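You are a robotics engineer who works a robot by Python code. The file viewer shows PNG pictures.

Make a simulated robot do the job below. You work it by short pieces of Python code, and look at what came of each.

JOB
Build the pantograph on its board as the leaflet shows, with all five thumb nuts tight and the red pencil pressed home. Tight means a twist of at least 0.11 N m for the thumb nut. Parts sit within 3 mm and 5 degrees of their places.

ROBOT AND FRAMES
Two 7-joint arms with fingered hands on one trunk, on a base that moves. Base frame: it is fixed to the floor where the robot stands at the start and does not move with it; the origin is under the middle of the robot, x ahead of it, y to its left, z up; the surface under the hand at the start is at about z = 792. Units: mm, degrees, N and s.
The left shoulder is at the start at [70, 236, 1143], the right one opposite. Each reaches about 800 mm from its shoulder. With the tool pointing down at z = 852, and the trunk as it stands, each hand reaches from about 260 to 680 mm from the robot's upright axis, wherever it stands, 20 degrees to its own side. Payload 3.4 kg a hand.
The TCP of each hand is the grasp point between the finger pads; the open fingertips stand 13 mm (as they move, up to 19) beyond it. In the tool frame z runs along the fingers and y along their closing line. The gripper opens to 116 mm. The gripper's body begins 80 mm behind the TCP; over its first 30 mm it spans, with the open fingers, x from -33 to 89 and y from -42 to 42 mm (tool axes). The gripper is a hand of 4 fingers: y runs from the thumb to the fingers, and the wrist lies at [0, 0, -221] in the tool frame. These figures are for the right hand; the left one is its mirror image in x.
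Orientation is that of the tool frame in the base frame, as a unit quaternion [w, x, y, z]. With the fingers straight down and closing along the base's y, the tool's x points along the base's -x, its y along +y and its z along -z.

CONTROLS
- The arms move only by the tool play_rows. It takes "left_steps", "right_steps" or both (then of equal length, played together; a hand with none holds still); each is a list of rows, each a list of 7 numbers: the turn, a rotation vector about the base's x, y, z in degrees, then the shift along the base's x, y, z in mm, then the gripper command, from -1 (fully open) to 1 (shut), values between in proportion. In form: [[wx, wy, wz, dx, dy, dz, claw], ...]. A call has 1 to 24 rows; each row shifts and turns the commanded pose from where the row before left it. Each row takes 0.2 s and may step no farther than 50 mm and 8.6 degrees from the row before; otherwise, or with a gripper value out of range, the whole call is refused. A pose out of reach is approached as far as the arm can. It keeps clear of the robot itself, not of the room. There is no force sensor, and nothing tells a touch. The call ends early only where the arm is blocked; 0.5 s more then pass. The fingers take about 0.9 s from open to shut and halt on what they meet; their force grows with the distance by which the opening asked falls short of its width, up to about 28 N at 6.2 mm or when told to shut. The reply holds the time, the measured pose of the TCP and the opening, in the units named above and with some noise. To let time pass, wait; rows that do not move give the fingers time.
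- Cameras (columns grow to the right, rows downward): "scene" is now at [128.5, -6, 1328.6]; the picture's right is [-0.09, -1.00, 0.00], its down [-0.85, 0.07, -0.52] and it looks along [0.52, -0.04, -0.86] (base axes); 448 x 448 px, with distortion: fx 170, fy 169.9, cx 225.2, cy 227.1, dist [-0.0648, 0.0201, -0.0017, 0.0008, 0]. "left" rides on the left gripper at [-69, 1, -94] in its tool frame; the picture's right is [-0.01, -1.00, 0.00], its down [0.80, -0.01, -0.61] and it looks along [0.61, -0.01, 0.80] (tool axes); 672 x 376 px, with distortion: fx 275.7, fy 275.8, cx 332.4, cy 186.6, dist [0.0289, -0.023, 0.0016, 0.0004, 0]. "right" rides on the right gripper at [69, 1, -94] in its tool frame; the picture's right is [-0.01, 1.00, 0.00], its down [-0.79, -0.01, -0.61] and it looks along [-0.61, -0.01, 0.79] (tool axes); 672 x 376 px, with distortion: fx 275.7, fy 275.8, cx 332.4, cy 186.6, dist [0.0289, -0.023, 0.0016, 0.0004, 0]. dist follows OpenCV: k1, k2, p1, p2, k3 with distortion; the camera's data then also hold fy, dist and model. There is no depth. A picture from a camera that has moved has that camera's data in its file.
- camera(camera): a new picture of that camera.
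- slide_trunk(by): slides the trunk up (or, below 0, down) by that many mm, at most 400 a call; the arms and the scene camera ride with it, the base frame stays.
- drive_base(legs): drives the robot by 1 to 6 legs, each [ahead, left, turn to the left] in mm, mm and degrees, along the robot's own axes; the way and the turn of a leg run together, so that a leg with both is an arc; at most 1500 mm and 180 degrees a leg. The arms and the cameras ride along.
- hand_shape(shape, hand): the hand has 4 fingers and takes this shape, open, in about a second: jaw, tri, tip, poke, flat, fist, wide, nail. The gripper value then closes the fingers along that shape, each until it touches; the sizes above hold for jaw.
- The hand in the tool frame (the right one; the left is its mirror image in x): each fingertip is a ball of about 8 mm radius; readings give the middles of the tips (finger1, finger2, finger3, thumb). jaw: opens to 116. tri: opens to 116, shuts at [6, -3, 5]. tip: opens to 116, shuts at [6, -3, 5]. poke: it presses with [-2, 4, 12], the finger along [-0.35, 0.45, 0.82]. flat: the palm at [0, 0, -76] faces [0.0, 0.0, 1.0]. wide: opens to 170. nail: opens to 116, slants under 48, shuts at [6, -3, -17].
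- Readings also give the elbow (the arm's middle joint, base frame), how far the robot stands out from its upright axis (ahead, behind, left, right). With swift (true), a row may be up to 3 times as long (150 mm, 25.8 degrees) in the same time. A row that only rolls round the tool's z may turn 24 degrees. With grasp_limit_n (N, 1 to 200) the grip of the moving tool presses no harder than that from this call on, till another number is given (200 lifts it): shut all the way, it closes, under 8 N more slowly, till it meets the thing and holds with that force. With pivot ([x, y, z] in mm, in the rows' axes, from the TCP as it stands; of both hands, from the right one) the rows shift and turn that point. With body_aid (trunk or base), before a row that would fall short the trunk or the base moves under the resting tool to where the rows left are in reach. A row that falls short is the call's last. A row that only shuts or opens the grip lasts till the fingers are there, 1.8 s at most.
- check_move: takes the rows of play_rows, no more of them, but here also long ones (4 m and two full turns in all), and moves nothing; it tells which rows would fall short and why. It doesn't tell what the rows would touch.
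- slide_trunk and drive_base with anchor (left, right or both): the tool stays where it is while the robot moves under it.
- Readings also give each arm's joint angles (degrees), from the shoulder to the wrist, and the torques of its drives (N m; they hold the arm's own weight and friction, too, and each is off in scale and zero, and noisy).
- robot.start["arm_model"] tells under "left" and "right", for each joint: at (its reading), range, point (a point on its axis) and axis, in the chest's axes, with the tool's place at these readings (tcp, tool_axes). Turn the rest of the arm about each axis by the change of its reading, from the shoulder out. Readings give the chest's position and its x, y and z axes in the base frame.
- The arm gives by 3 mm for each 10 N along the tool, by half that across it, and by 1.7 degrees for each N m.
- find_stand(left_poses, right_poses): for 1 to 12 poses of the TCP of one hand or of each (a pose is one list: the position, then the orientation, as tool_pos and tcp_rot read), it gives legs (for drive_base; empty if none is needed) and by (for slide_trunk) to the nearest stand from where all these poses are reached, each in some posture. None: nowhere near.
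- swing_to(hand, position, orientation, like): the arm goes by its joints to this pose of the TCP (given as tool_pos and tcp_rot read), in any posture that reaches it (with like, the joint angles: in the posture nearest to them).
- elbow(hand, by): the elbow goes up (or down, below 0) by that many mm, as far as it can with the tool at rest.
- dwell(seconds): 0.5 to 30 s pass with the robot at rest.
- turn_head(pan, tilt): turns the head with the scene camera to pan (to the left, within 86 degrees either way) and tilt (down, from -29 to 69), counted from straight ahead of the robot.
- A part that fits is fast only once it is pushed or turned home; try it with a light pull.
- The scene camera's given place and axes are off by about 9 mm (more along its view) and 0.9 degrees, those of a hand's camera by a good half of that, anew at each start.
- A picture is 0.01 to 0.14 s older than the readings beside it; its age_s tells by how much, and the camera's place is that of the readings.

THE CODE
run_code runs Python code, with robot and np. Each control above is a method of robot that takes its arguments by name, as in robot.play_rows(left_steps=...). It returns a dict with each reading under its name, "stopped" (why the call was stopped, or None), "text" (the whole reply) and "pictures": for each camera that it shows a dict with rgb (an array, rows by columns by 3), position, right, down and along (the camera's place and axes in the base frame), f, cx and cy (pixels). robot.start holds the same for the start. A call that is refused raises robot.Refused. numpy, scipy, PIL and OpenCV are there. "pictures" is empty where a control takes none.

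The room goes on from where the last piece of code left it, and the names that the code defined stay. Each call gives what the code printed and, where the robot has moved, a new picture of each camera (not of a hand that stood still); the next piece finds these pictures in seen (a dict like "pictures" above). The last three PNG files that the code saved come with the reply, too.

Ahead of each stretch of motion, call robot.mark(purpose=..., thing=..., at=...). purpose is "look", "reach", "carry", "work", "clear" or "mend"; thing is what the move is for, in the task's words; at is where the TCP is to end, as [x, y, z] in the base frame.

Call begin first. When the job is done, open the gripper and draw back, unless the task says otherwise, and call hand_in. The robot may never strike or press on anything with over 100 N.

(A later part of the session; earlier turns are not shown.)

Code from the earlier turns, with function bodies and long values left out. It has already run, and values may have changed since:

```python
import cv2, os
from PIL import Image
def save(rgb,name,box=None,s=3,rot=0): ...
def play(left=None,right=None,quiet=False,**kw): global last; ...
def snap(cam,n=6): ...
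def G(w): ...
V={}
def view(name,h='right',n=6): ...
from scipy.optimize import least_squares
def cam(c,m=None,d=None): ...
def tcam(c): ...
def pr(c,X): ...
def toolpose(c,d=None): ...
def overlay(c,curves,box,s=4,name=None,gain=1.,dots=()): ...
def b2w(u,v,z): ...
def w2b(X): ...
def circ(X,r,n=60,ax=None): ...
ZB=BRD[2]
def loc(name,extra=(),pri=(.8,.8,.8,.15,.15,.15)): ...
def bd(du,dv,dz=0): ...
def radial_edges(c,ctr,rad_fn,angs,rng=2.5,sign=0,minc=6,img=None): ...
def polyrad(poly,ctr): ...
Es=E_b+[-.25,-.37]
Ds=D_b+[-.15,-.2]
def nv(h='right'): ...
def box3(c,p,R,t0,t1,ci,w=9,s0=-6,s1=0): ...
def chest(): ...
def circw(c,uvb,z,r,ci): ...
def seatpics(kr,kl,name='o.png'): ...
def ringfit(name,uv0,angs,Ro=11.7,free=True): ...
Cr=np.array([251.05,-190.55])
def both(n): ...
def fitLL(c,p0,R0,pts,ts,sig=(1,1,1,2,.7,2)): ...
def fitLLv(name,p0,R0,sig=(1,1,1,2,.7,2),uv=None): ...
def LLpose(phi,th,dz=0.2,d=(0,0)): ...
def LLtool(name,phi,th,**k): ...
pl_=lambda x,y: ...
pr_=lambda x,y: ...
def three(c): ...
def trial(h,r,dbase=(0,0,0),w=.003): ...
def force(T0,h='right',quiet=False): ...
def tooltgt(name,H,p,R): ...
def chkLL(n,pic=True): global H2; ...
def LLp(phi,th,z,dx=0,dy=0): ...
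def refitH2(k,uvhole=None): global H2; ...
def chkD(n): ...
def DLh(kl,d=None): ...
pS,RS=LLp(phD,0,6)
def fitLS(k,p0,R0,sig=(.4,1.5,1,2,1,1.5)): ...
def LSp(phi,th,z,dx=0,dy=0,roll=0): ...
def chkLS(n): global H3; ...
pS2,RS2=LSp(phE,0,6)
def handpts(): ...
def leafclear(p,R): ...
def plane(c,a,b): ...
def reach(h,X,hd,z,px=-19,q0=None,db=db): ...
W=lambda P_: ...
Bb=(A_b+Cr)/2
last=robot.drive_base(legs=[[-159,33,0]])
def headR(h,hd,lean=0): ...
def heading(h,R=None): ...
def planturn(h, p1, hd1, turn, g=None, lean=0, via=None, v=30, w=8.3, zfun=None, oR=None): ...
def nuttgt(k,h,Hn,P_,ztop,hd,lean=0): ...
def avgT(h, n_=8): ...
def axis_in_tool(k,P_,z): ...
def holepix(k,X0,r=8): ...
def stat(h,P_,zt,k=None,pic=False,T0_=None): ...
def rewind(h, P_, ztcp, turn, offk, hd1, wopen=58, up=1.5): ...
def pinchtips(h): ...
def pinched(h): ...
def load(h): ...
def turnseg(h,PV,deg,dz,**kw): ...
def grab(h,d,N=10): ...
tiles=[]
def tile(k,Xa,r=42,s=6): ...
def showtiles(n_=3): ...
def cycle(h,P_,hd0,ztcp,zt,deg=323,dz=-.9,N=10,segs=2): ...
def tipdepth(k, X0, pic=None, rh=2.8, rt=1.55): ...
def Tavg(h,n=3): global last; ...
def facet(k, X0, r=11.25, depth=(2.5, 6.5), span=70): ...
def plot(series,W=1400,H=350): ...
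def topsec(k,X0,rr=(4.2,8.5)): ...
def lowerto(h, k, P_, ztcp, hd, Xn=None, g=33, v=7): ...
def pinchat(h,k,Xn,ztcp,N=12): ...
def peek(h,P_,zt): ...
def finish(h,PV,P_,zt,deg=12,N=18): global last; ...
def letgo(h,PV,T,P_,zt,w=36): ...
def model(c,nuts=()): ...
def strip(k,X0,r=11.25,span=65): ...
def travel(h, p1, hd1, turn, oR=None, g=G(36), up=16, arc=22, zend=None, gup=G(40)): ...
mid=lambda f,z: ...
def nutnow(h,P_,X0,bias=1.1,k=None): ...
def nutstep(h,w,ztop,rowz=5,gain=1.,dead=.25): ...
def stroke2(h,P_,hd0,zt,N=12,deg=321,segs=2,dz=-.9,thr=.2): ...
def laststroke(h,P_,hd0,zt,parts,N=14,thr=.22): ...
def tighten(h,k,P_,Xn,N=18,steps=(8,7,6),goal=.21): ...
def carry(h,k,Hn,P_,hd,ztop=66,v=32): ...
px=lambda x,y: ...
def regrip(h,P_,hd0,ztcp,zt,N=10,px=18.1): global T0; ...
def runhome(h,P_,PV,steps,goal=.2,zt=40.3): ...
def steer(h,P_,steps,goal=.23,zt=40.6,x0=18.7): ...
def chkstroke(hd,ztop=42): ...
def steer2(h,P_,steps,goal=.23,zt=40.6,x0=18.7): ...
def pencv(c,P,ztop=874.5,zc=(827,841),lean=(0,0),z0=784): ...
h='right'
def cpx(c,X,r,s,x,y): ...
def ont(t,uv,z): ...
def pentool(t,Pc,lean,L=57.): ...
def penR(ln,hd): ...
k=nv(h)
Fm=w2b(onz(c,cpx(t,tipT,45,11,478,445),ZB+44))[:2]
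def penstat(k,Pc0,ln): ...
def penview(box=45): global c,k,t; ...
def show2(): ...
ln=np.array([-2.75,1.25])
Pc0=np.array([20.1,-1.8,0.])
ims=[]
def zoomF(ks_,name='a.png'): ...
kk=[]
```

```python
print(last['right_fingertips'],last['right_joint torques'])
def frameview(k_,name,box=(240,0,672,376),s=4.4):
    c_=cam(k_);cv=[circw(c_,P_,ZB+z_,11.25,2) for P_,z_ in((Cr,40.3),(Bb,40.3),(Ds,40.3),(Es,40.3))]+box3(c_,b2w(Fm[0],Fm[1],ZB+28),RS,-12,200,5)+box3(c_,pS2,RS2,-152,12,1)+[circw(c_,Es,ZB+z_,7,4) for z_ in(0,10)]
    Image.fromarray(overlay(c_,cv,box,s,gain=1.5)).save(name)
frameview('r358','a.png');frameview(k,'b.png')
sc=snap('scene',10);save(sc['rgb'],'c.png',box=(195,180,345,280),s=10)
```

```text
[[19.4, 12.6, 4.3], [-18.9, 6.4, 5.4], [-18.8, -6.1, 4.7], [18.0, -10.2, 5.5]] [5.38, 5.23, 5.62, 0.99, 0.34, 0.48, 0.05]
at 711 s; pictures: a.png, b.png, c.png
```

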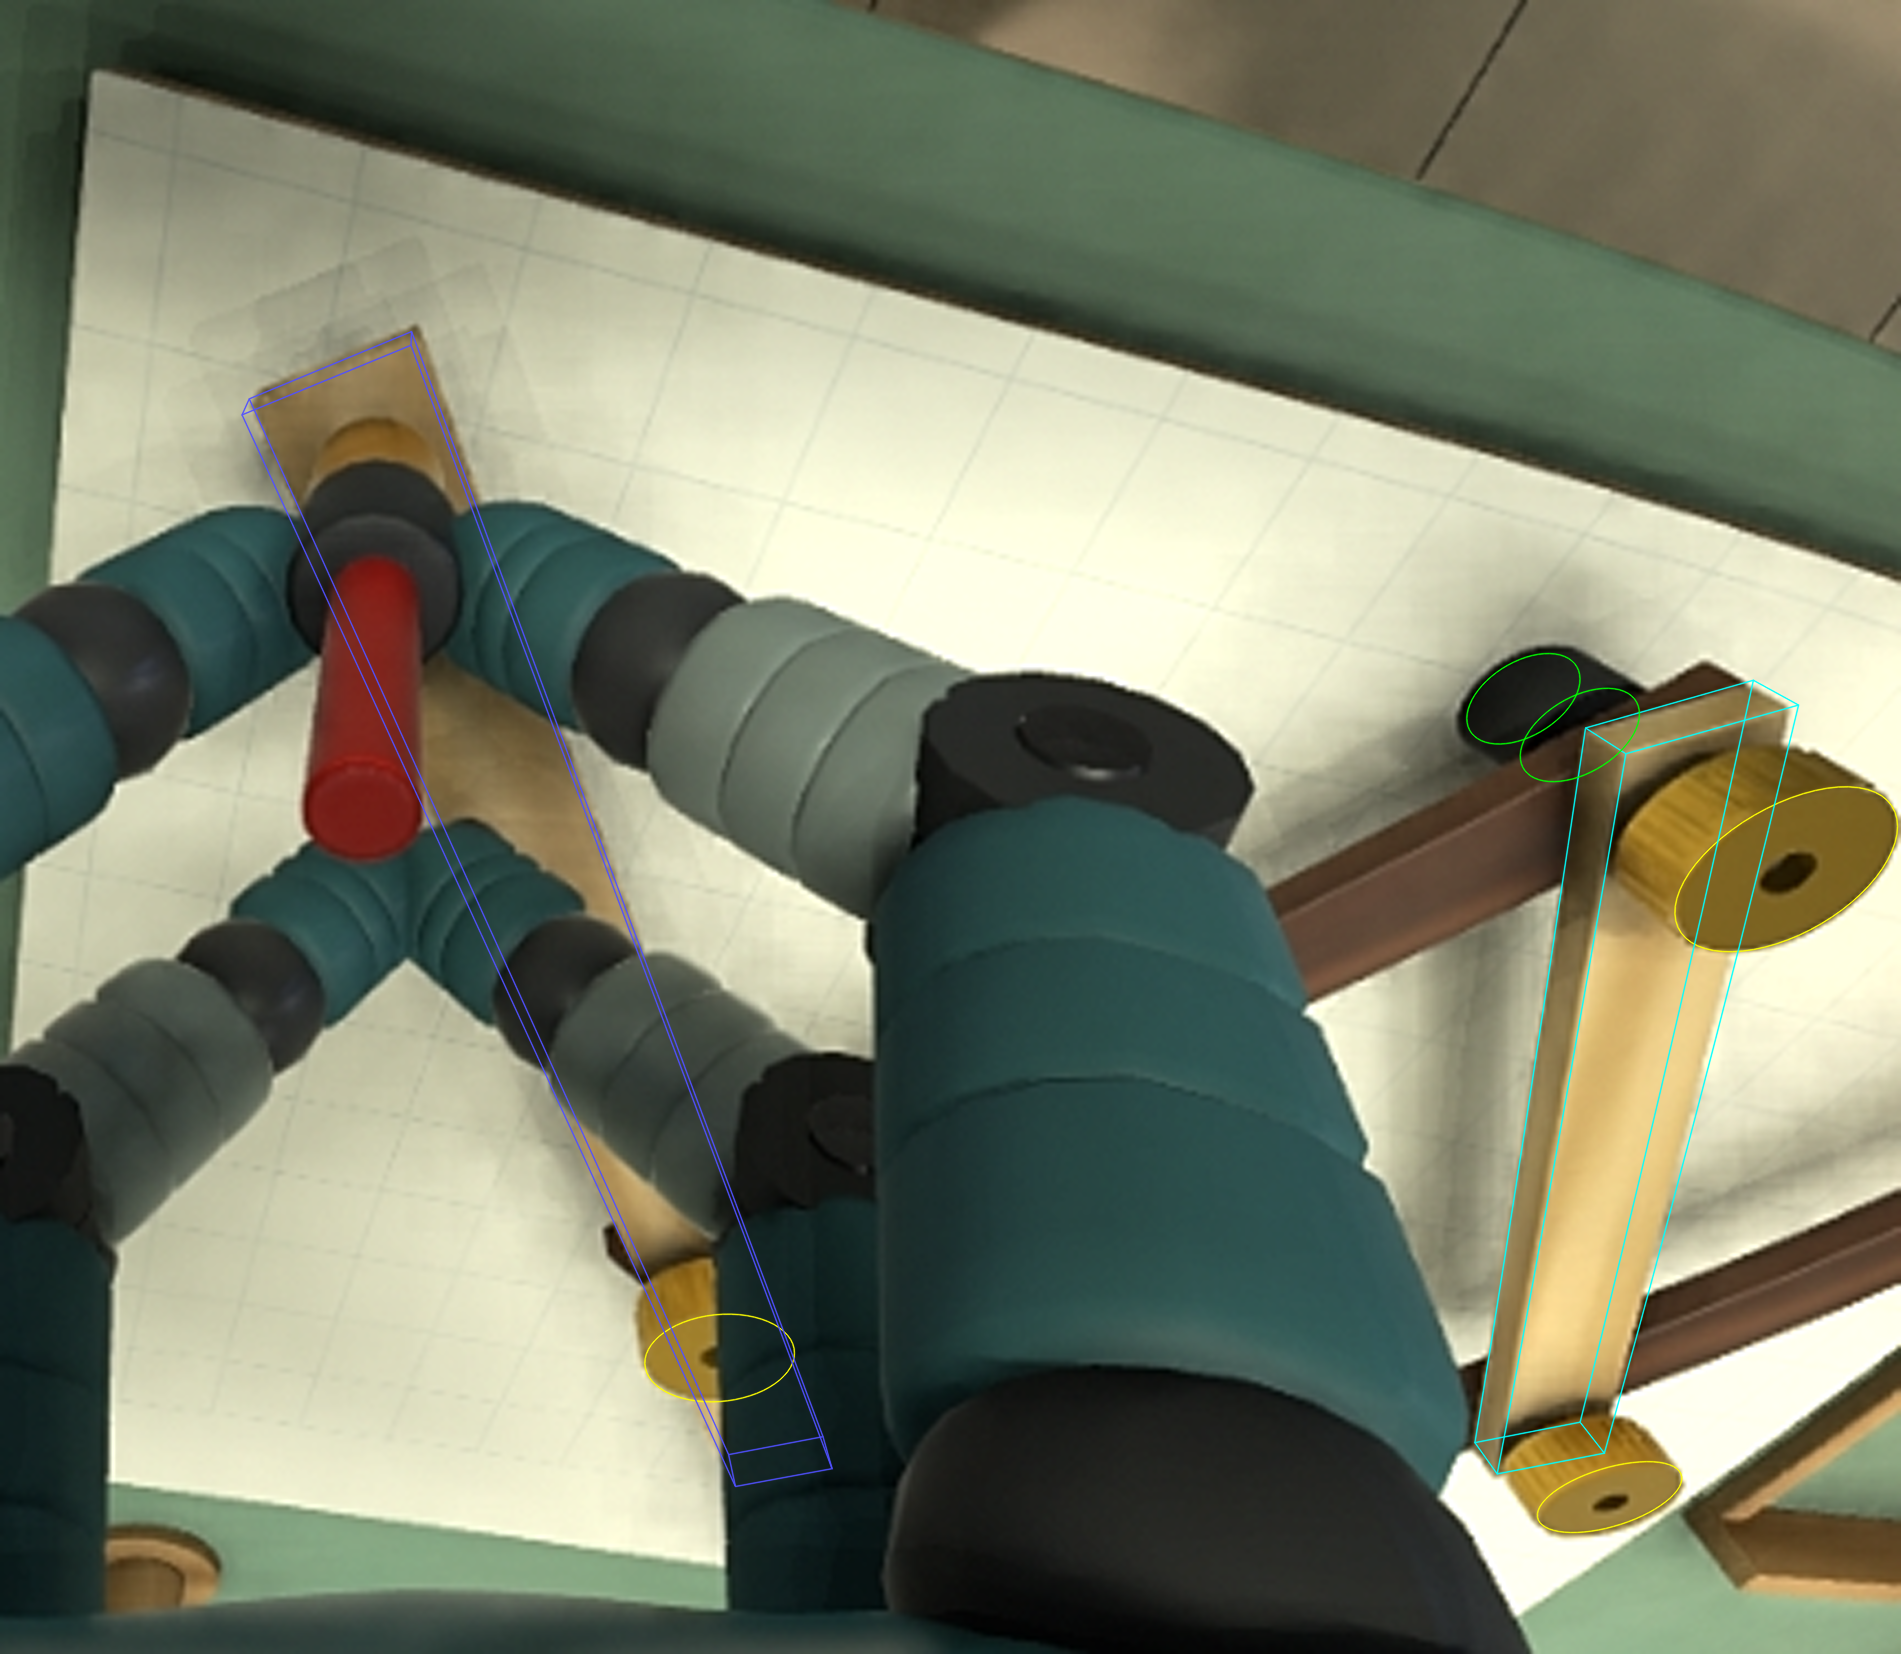

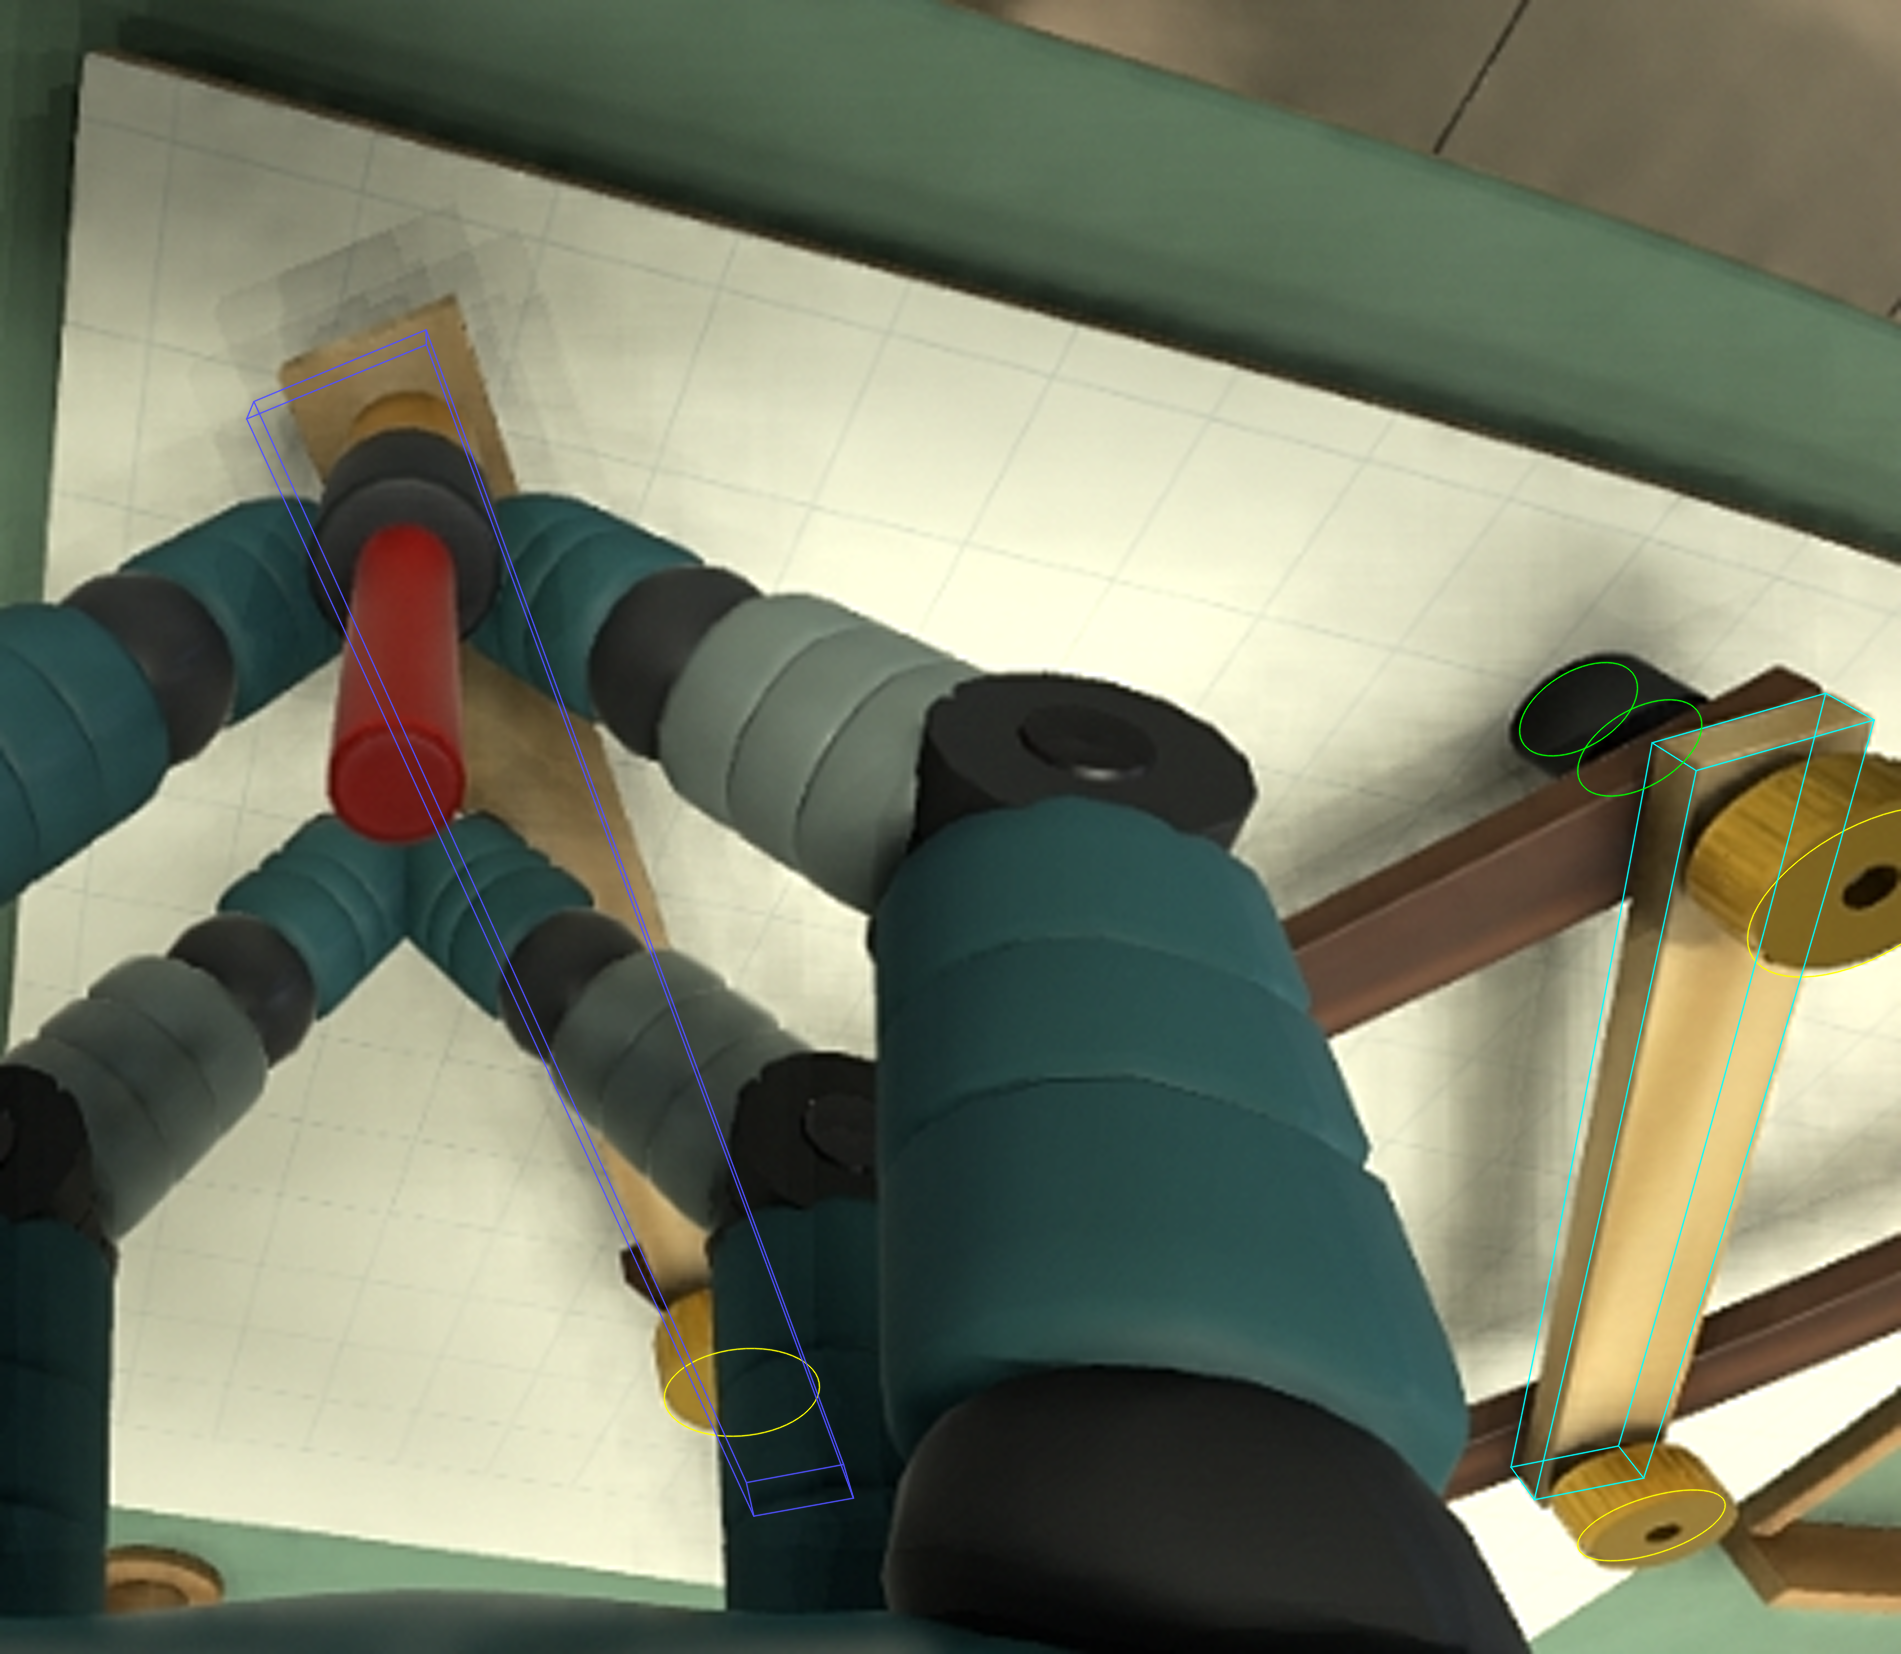

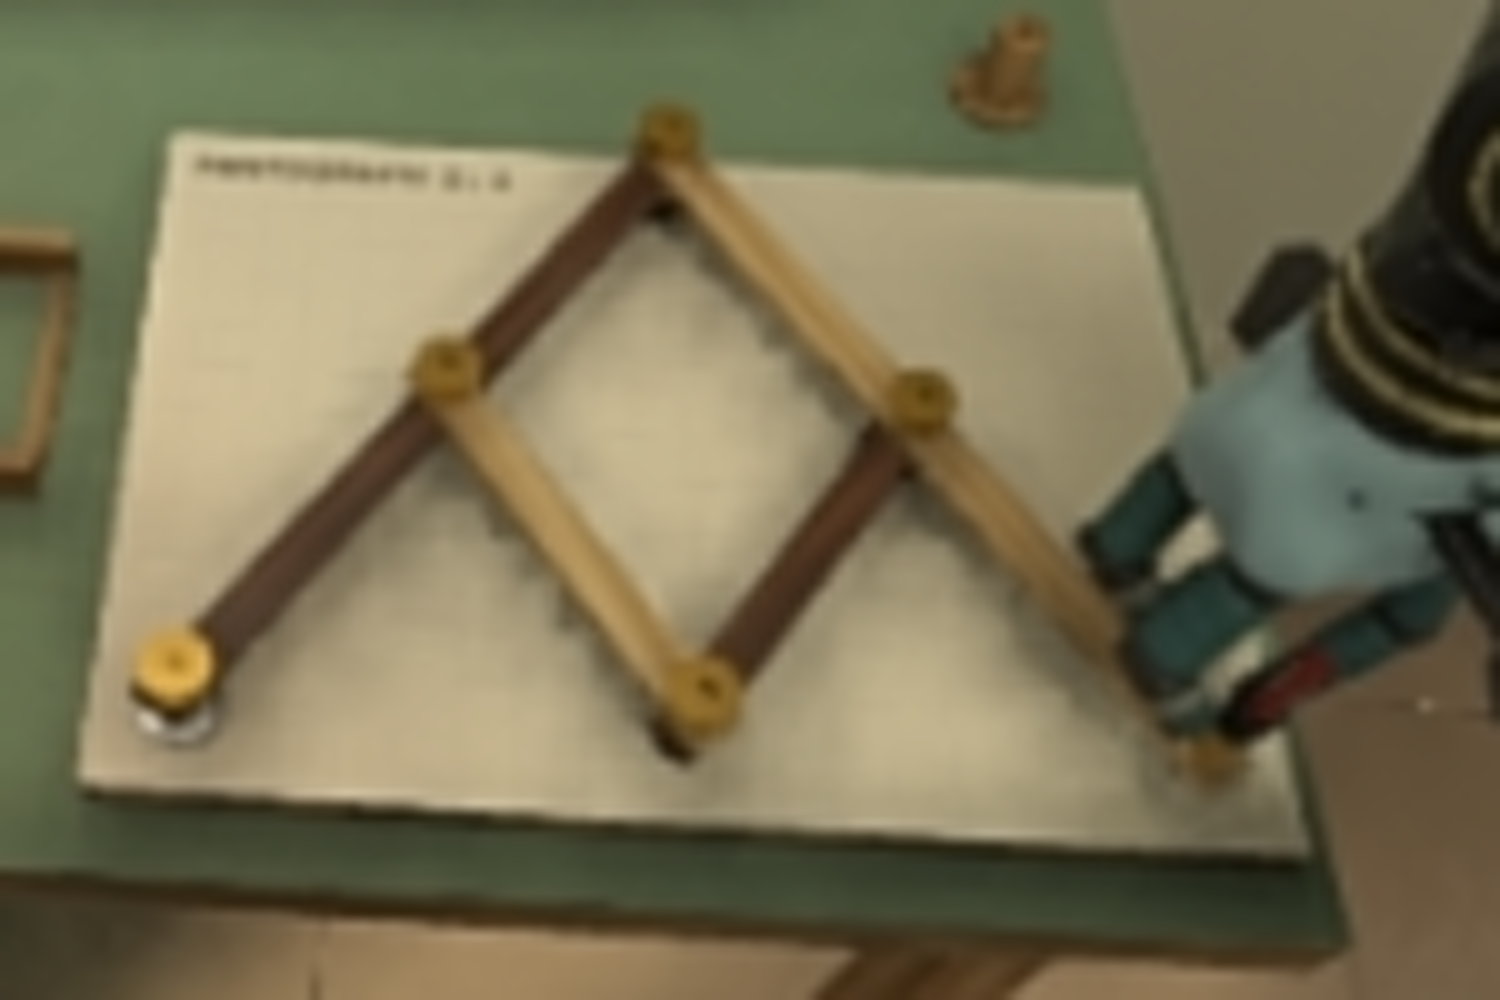

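```python
robot.mark(purpose='mend',thing='red pencil',at=[282,-368,847])
play(right=[[0,0,0,0,0,0,G(26)],[0,0,0,0,0,6,G(26)],[0,0,0,0,0,5.5,G(26)]],quiet=True)
k=nv(h);loc(k);print(toolpose(V[k])[0]-[0,0,ZB],last['right_fingertips']);frameview(k,'b.png')
view(k+'b','right',12);V[k+'b']['d']=V[k]['d'];save(V[k+'b']['rgb'],'a.png',box=(280,55,385,205),s=9)
```

```text
r360 grid 37 d [-0.21  0.79 -0.42 -0.05 -0.03  0.04] rms 0.21 sd [0.13 0.12 0.19 0.04 0.06 0.04]
[ 282.02 -367.73   54.34] [[19.2, 21.4, 5.2], [-19.3, 20.5, 5.1], [-19.1, -20.6, 4.9], [19.3, -20.7, 5.1]]
at 713 s; pictures: scene, right, b.png, a.png
```

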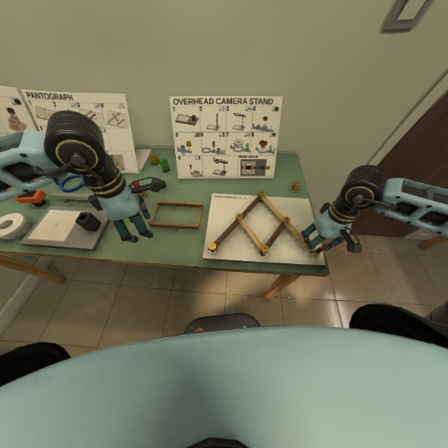

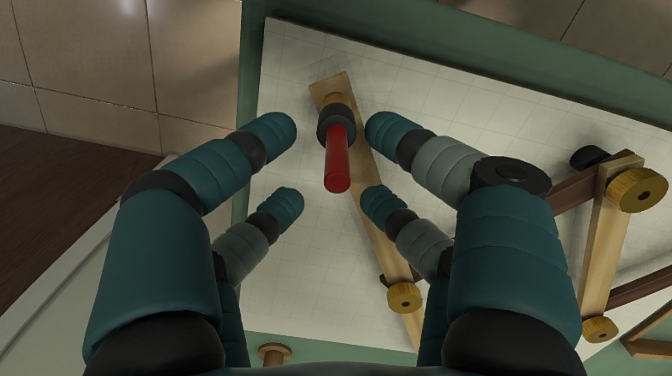

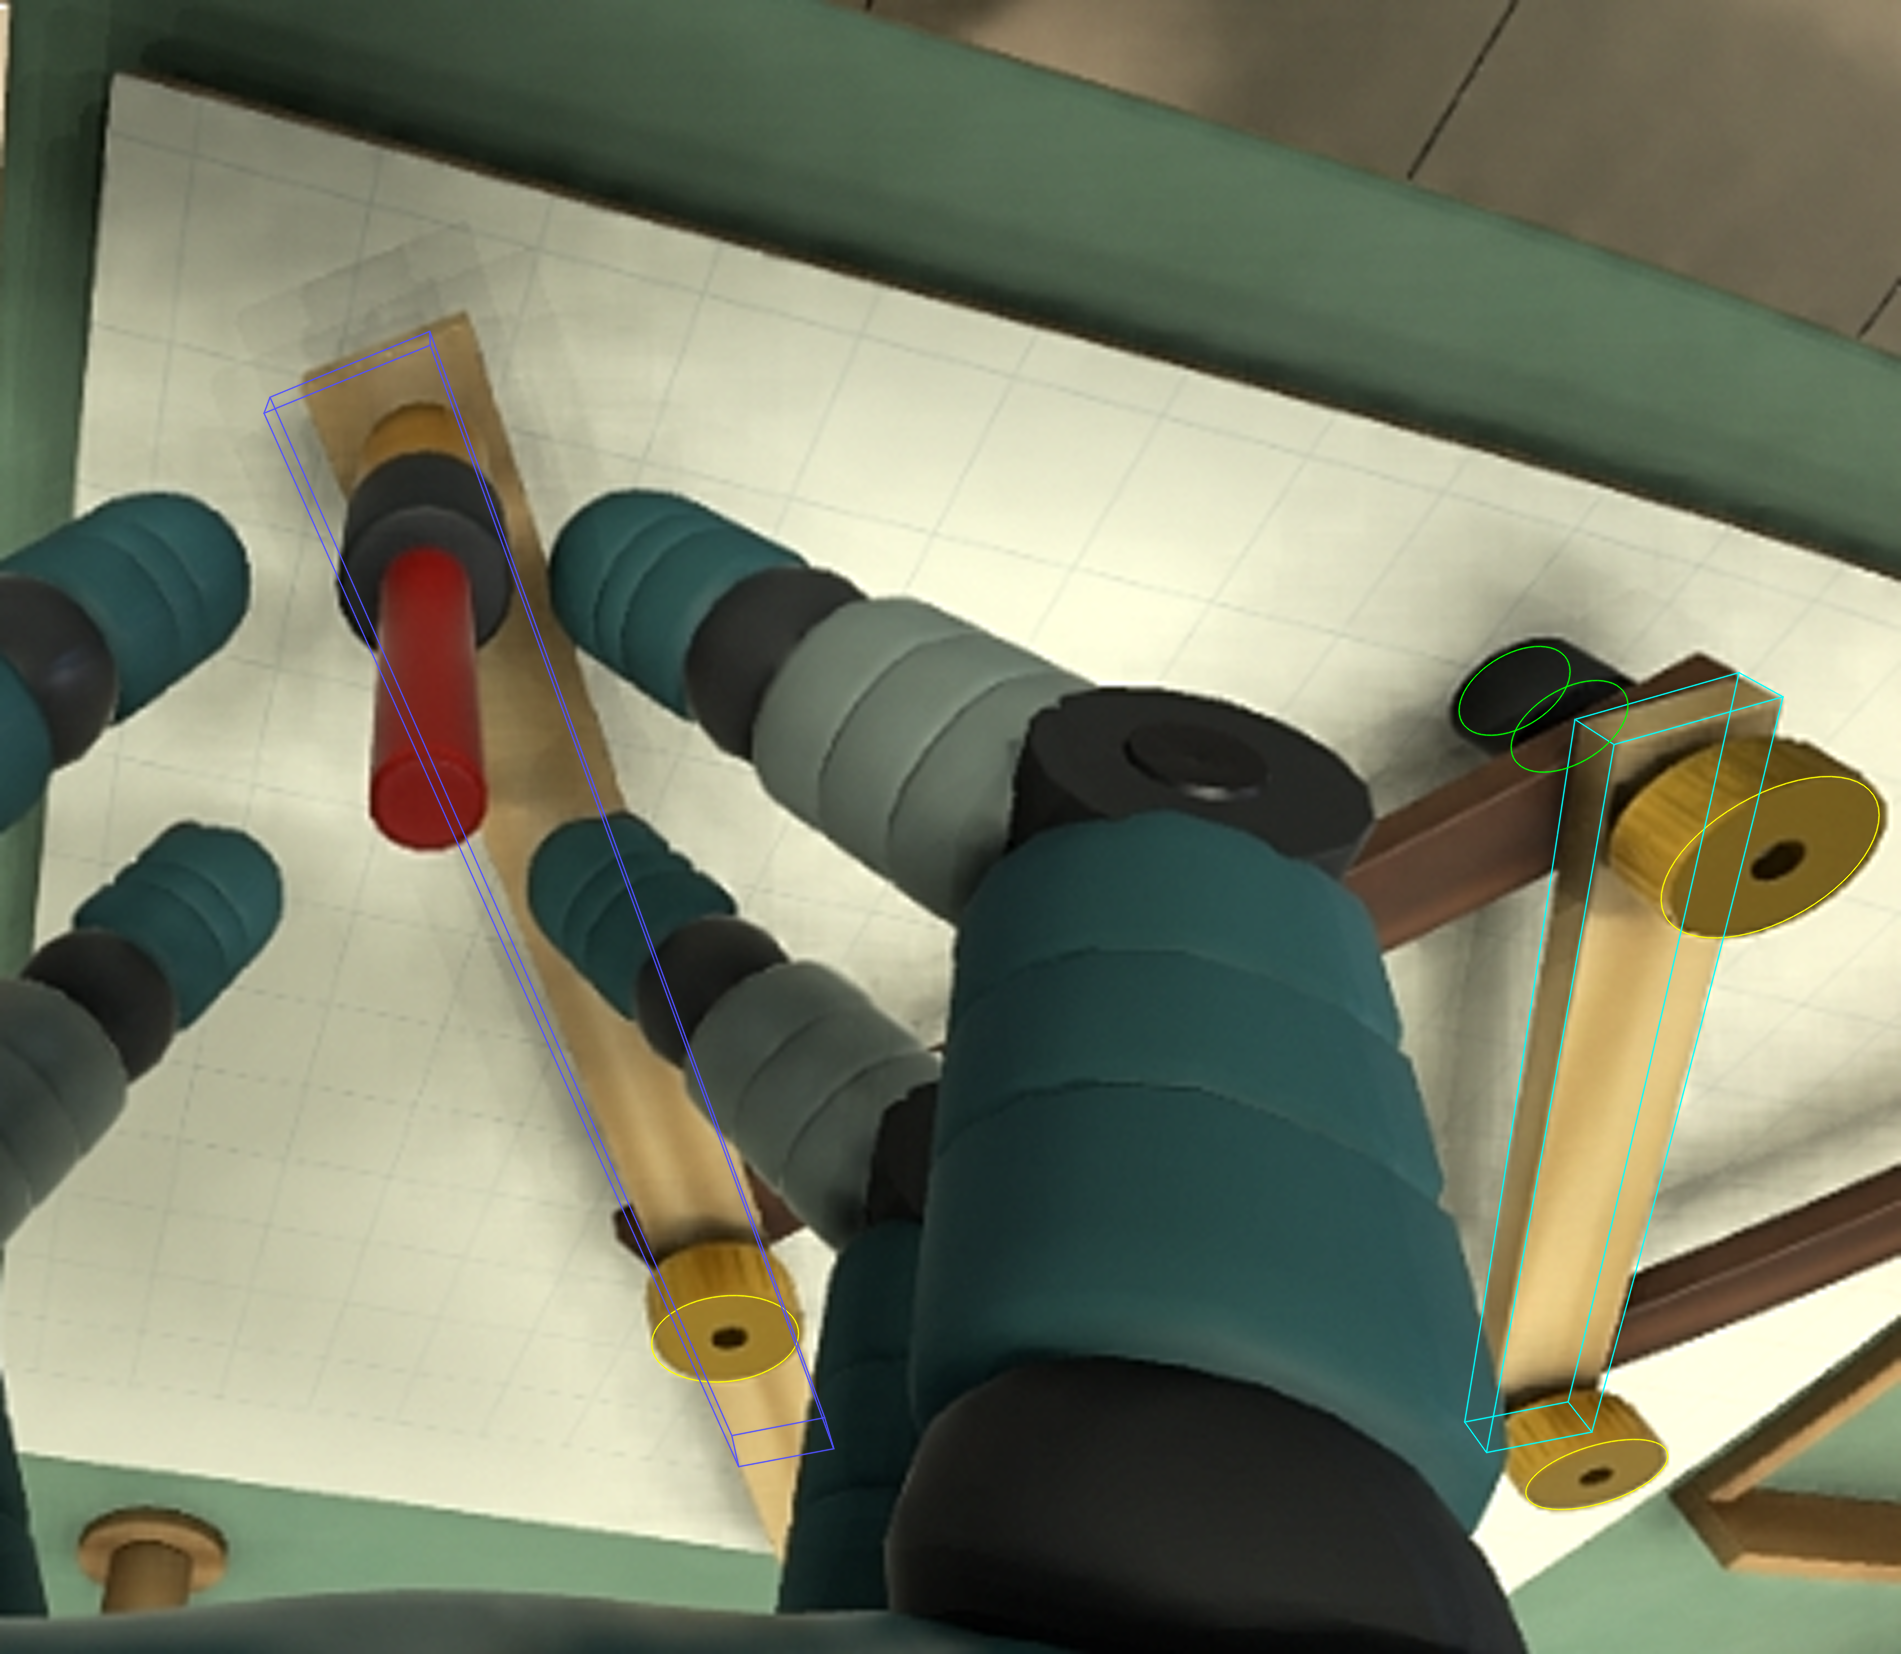

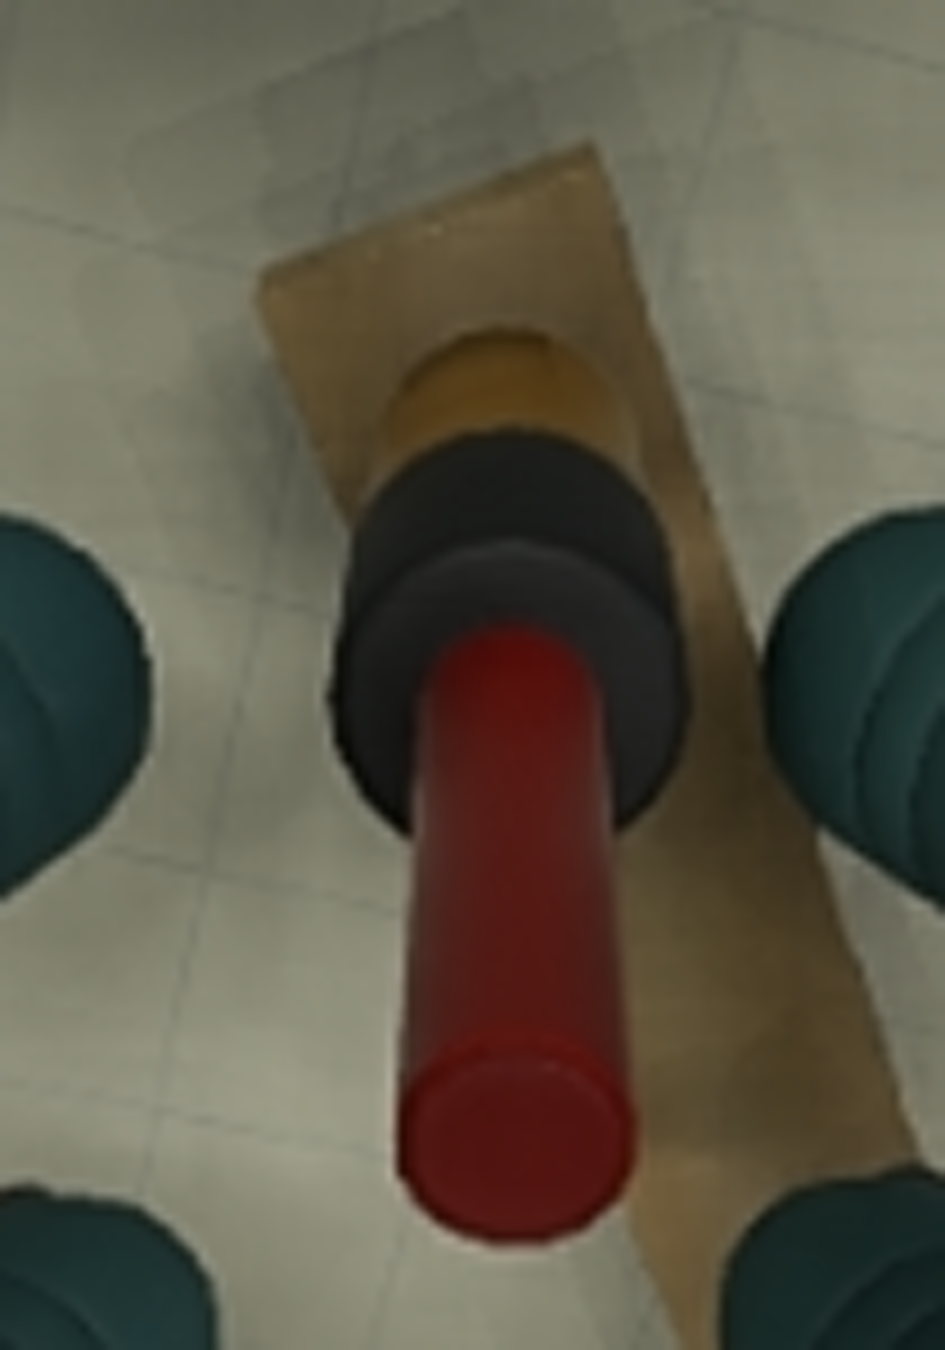

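```python
def topfit(k_,X0,r=3.65):
    t_=tcam(k_);im=V[k_]['rgb'].astype('f4');red=(im[...,0]-im[...,1])/(im.sum(2)+20)*400;X=np.array(X0,float)
    A=np.radians(np.linspace(-5,185,39))
    for it in range(4):
        ctr=pr(t_,X)[0];poly=pr(t_,circ(X,r,120));e_=radial_edges(t_,ctr,polyrad(poly,ctr),A,5 if it==0 else 2,-1,3,img=red)
        def f(x):
            c0=pr(t_,x)[0];d=e_-c0;return (polyrad(pr(t_,circ(x,r,120)),c0)(np.arctan2(d[:,1],d[:,0]))-np.hypot(*d.T))/.25
        s=least_squares(f,X,jac=lambda x:np.stack([(f(x+d_)-f(x-d_))/.1 for d_ in np.eye(3)*.05],1),loss='soft_l1');X=s.x
    tp,tR=toolpose(V[k_]);W=w2b(tp+tR.apply(X))-np.r_[Fm,ZB];print(k_,'top in tool',X.round(2),'board',W.round(2),'n',len(e_),'rms',(s.fun*.25).std().round(2));return X
for k_ in ['r340','r342']: topfit(k_,[21.7,-.3,-32.5])
for k_ in ['r346','r348','r350','r352','r354','r356','r358']: topfit(k_,[21.7,-2.5,-33])
topfit('r359',[26,0,-41]);Xt=topfit(k+'b',[22,1.5,-33])
```

```text
r340 top in tool [ 19.97  -0.43 -30.61] board [  0.99   0.83 142.39] n 39 rms 0.16
r342 top in tool [ 20.02  -0.44 -30.67] board [  1.82   0.4  110.81] n 39 rms 0.15
r346 top in tool [ 18.99  -2.58 -29.67] board [ 3.   -1.31 87.8 ] n 39 rms 0.16
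r348 top in tool [ 19.69  -2.89 -29.86] board [ 2.02 -0.29 85.8 ] n 39 rms 0.17
r350 top in tool [ 20.1   -2.84 -31.24] board [ 2.1   0.11 85.97] n 39 rms 0.15
r352 top in tool [ 19.81  -2.87 -30.06] board [ 2.03 -0.47 87.18] n 39 rms 0.14
r354 top in tool [ 19.82  -2.86 -30.24] board [ 1.78 -0.25 92.57] n 39 rms 0.14
r356 top in tool [ 20.38  -2.54 -32.38] board [ 2.17  0.99 86.72] n 39 rms 0.18
r358 top in tool [ 22.4   -2.19 -34.9 ] board [-0.07  1.56 87.68] n 39 rms 0.18
r359 top in tool [ 21.29   0.39 -37.54] board [ 2.23  3.18 83.01] n 26 rms 0.74
r360b top in tool [ 21.49   1.93 -32.67] board [-0.73  3.49 88.1 ] n 39 rms 0.1
at 713 s; pictures: none, as the robot has not moved
```

```python
t=tcam(k);tp,tR=toolpose(V[k]);Xc=ont(t,np.array([280+510.5/9-.5,55+700/9-.5]),-1.5);Wc=w2b(tp+tR.apply(Xc))-np.r_[Fm,ZB];print(Xc,Wc)
d=tR.apply([Xc[0]-18.9,Xc[1]+.3,0])*.9
robot.mark(purpose='reach',thing='red pencil',at=[float(x) for x in tp+[d[0],d[1],0]])
play(right=[[0,0,0,d[0],d[1],0,G(22)],[0,0,0,0,0,0,1.0]]+[[0,0,0,0,0,0,1.0]]*2,quiet=True,grasp_limit_n=16);print(last['right_fingertips'])
T0=np.array(last['right_joint torques']);kk=[]
tip,cb=penview();kk.append(k);tiles.clear();zoomF(kk)
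```

```text
[21.66  2.44 -1.5 ] [-2.53  2.99 56.98]
[[19.3, 14.0, 3.4], [-19.4, 4.5, 4.7], [-19.1, -5.9, 4.7], [18.4, -12.5, 4.1]]
r361 grid 30 d [ 0.62  1.43  0.29  0.03 -0.03 -0.02] rms 0.2 sd [0.15 0.14 0.22 0.04 0.07 0.04]
   r361 tip [-2.62  1.77 -2.24] collar bottom [-2.32  1.68 40.76] lean [ 0.41 -0.13] TCP 53.64
    F [0. 0. 0.] [6.04, 5.19, 6.25, 0.73, 0.15, 0.05, 0.06] [[19.3, 14.0, 3.4], [18.4, -12.5, 4.1]]
at 714 s; pictures: scene, right, a.png
```

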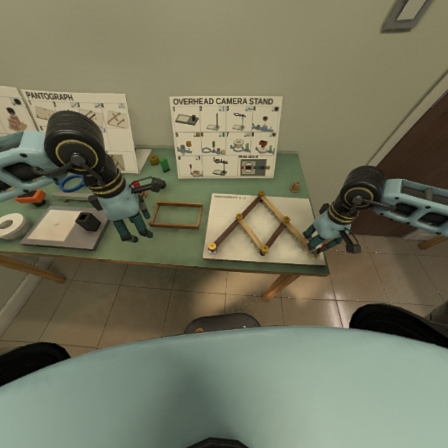

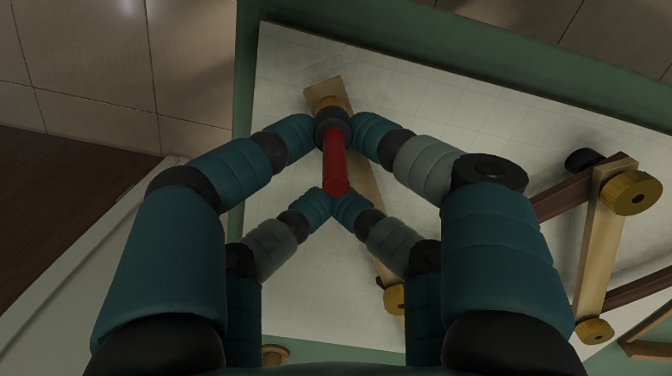

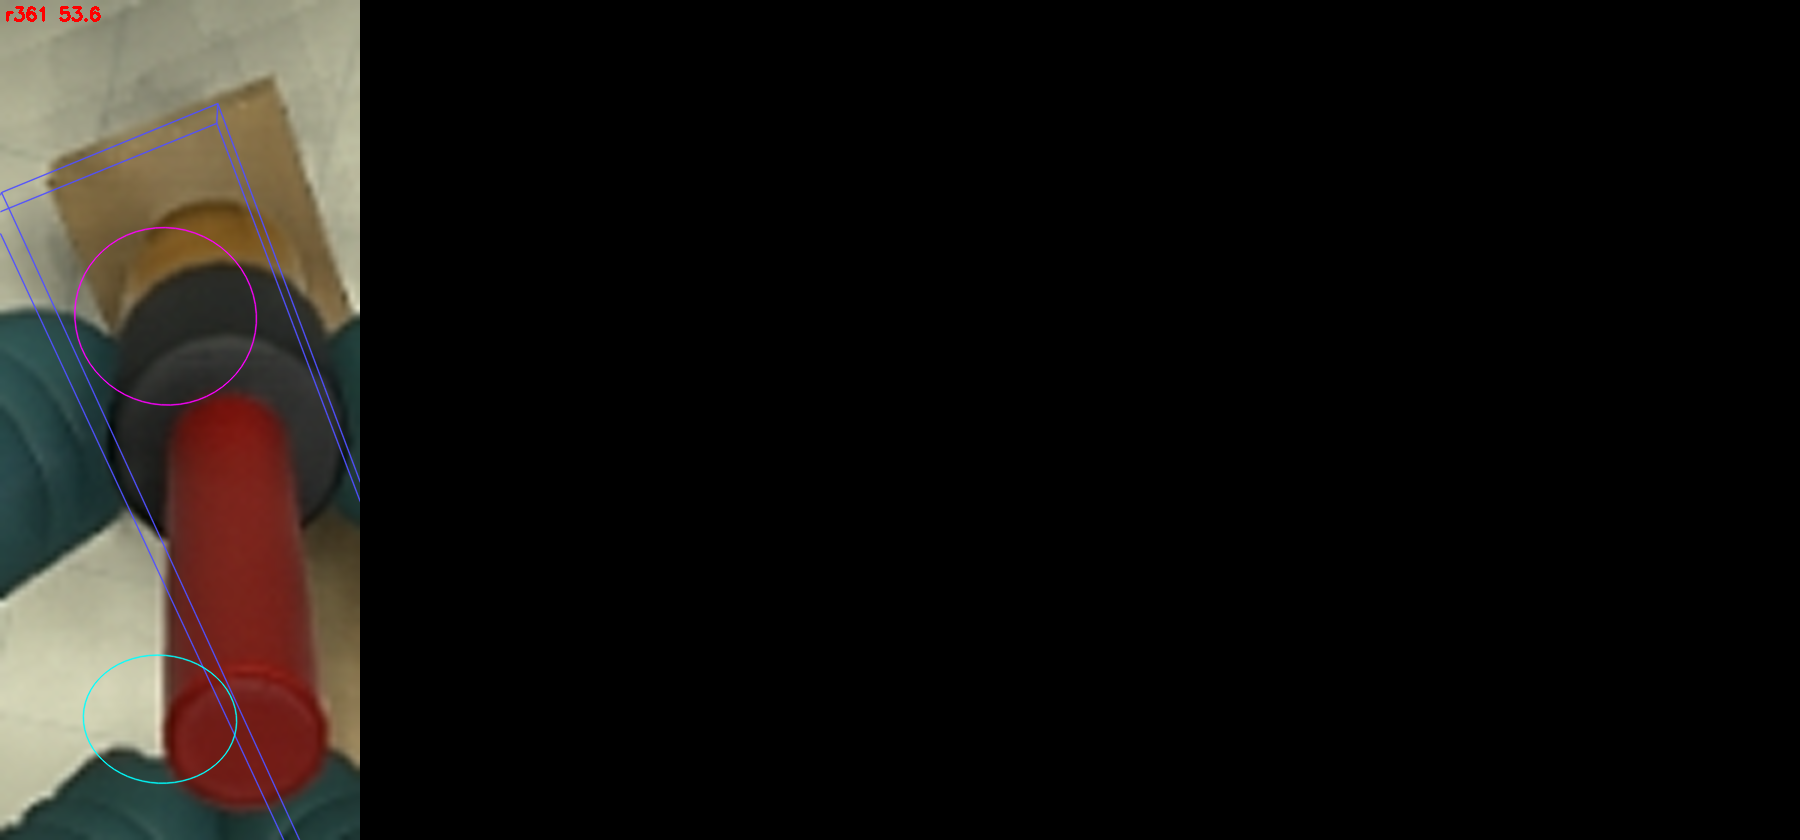

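```python
robot.mark(purpose='work',thing='red pencil',at=[281.5,-368.5,850])
d=bd(1.8,-3.7,0)
play(right=[[0,0,0,d[0]/2,d[1]/2,1.2,1.]]*2,quiet=True);tip,cb=penview();kk.append(k)
play(right=[[0,0,0,0,0,1.5,1.]]*2,quiet=True);tip,cb=penview();kk.append(k)
if load(h)[2]>-4: play(right=[[0,0,0,0,0,1.25,1.]]*2,quiet=True);tip,cb=penview();kk.append(k)
tiles.clear();zoomF(kk)
```

```text
r362 grid 32 d [ 0.22  0.31 -0.6  -0.03 -0.06  0.02] rms 0.18 sd [0.13 0.13 0.22 0.04 0.07 0.04]
   r362 tip [-1.55 -0.97  0.06] collar bottom [-1.24 -1.07 43.06] lean [ 0.42 -0.14] TCP 55.93
    F [-1.6 -1.1 -2.9] [6.42, 4.88, 7.05, 0.74, 0.19, 0.31, 0.06] [[18.7, 13.3, 3.9], [17.8, -11.1, 4.7]]
r363 grid 33 d [ 0.31  1.66 -0.    0.03 -0.09  0.01] rms 0.18 sd [0.14 0.13 0.22 0.04 0.07 0.04]
   r363 tip [-1.33 -1.58  3.34] collar bottom [-1.04 -1.68 46.34] lean [ 0.39 -0.12] TCP 59.22
    F [-3.9 -2.5  0.5] [5.81, 4.24, 6.31, 0.47, 0.08, 0.24, 0.05] [[18.7, 13.3, 3.9], [17.8, -11.1, 4.7]]
r364 grid 30 d [-0.71  1.06 -0.04  0.03 -0.1   0.02] rms 0.17 sd [0.14 0.13 0.23 0.04 0.07 0.04]
   r364 tip [-1.29 -1.21  5.77] collar bottom [-1.   -1.3  48.77] lean [ 0.4  -0.12] TCP 61.65
    F [-4.5 -3.3 -1.1] [6.32, 4.06, 6.72, 0.52, 0.16, 0.17, 0.12] [[18.7, 13.3, 3.9], [17.8, -11.1, 4.7]]
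at 717 s; pictures: scene, right, a.png
```

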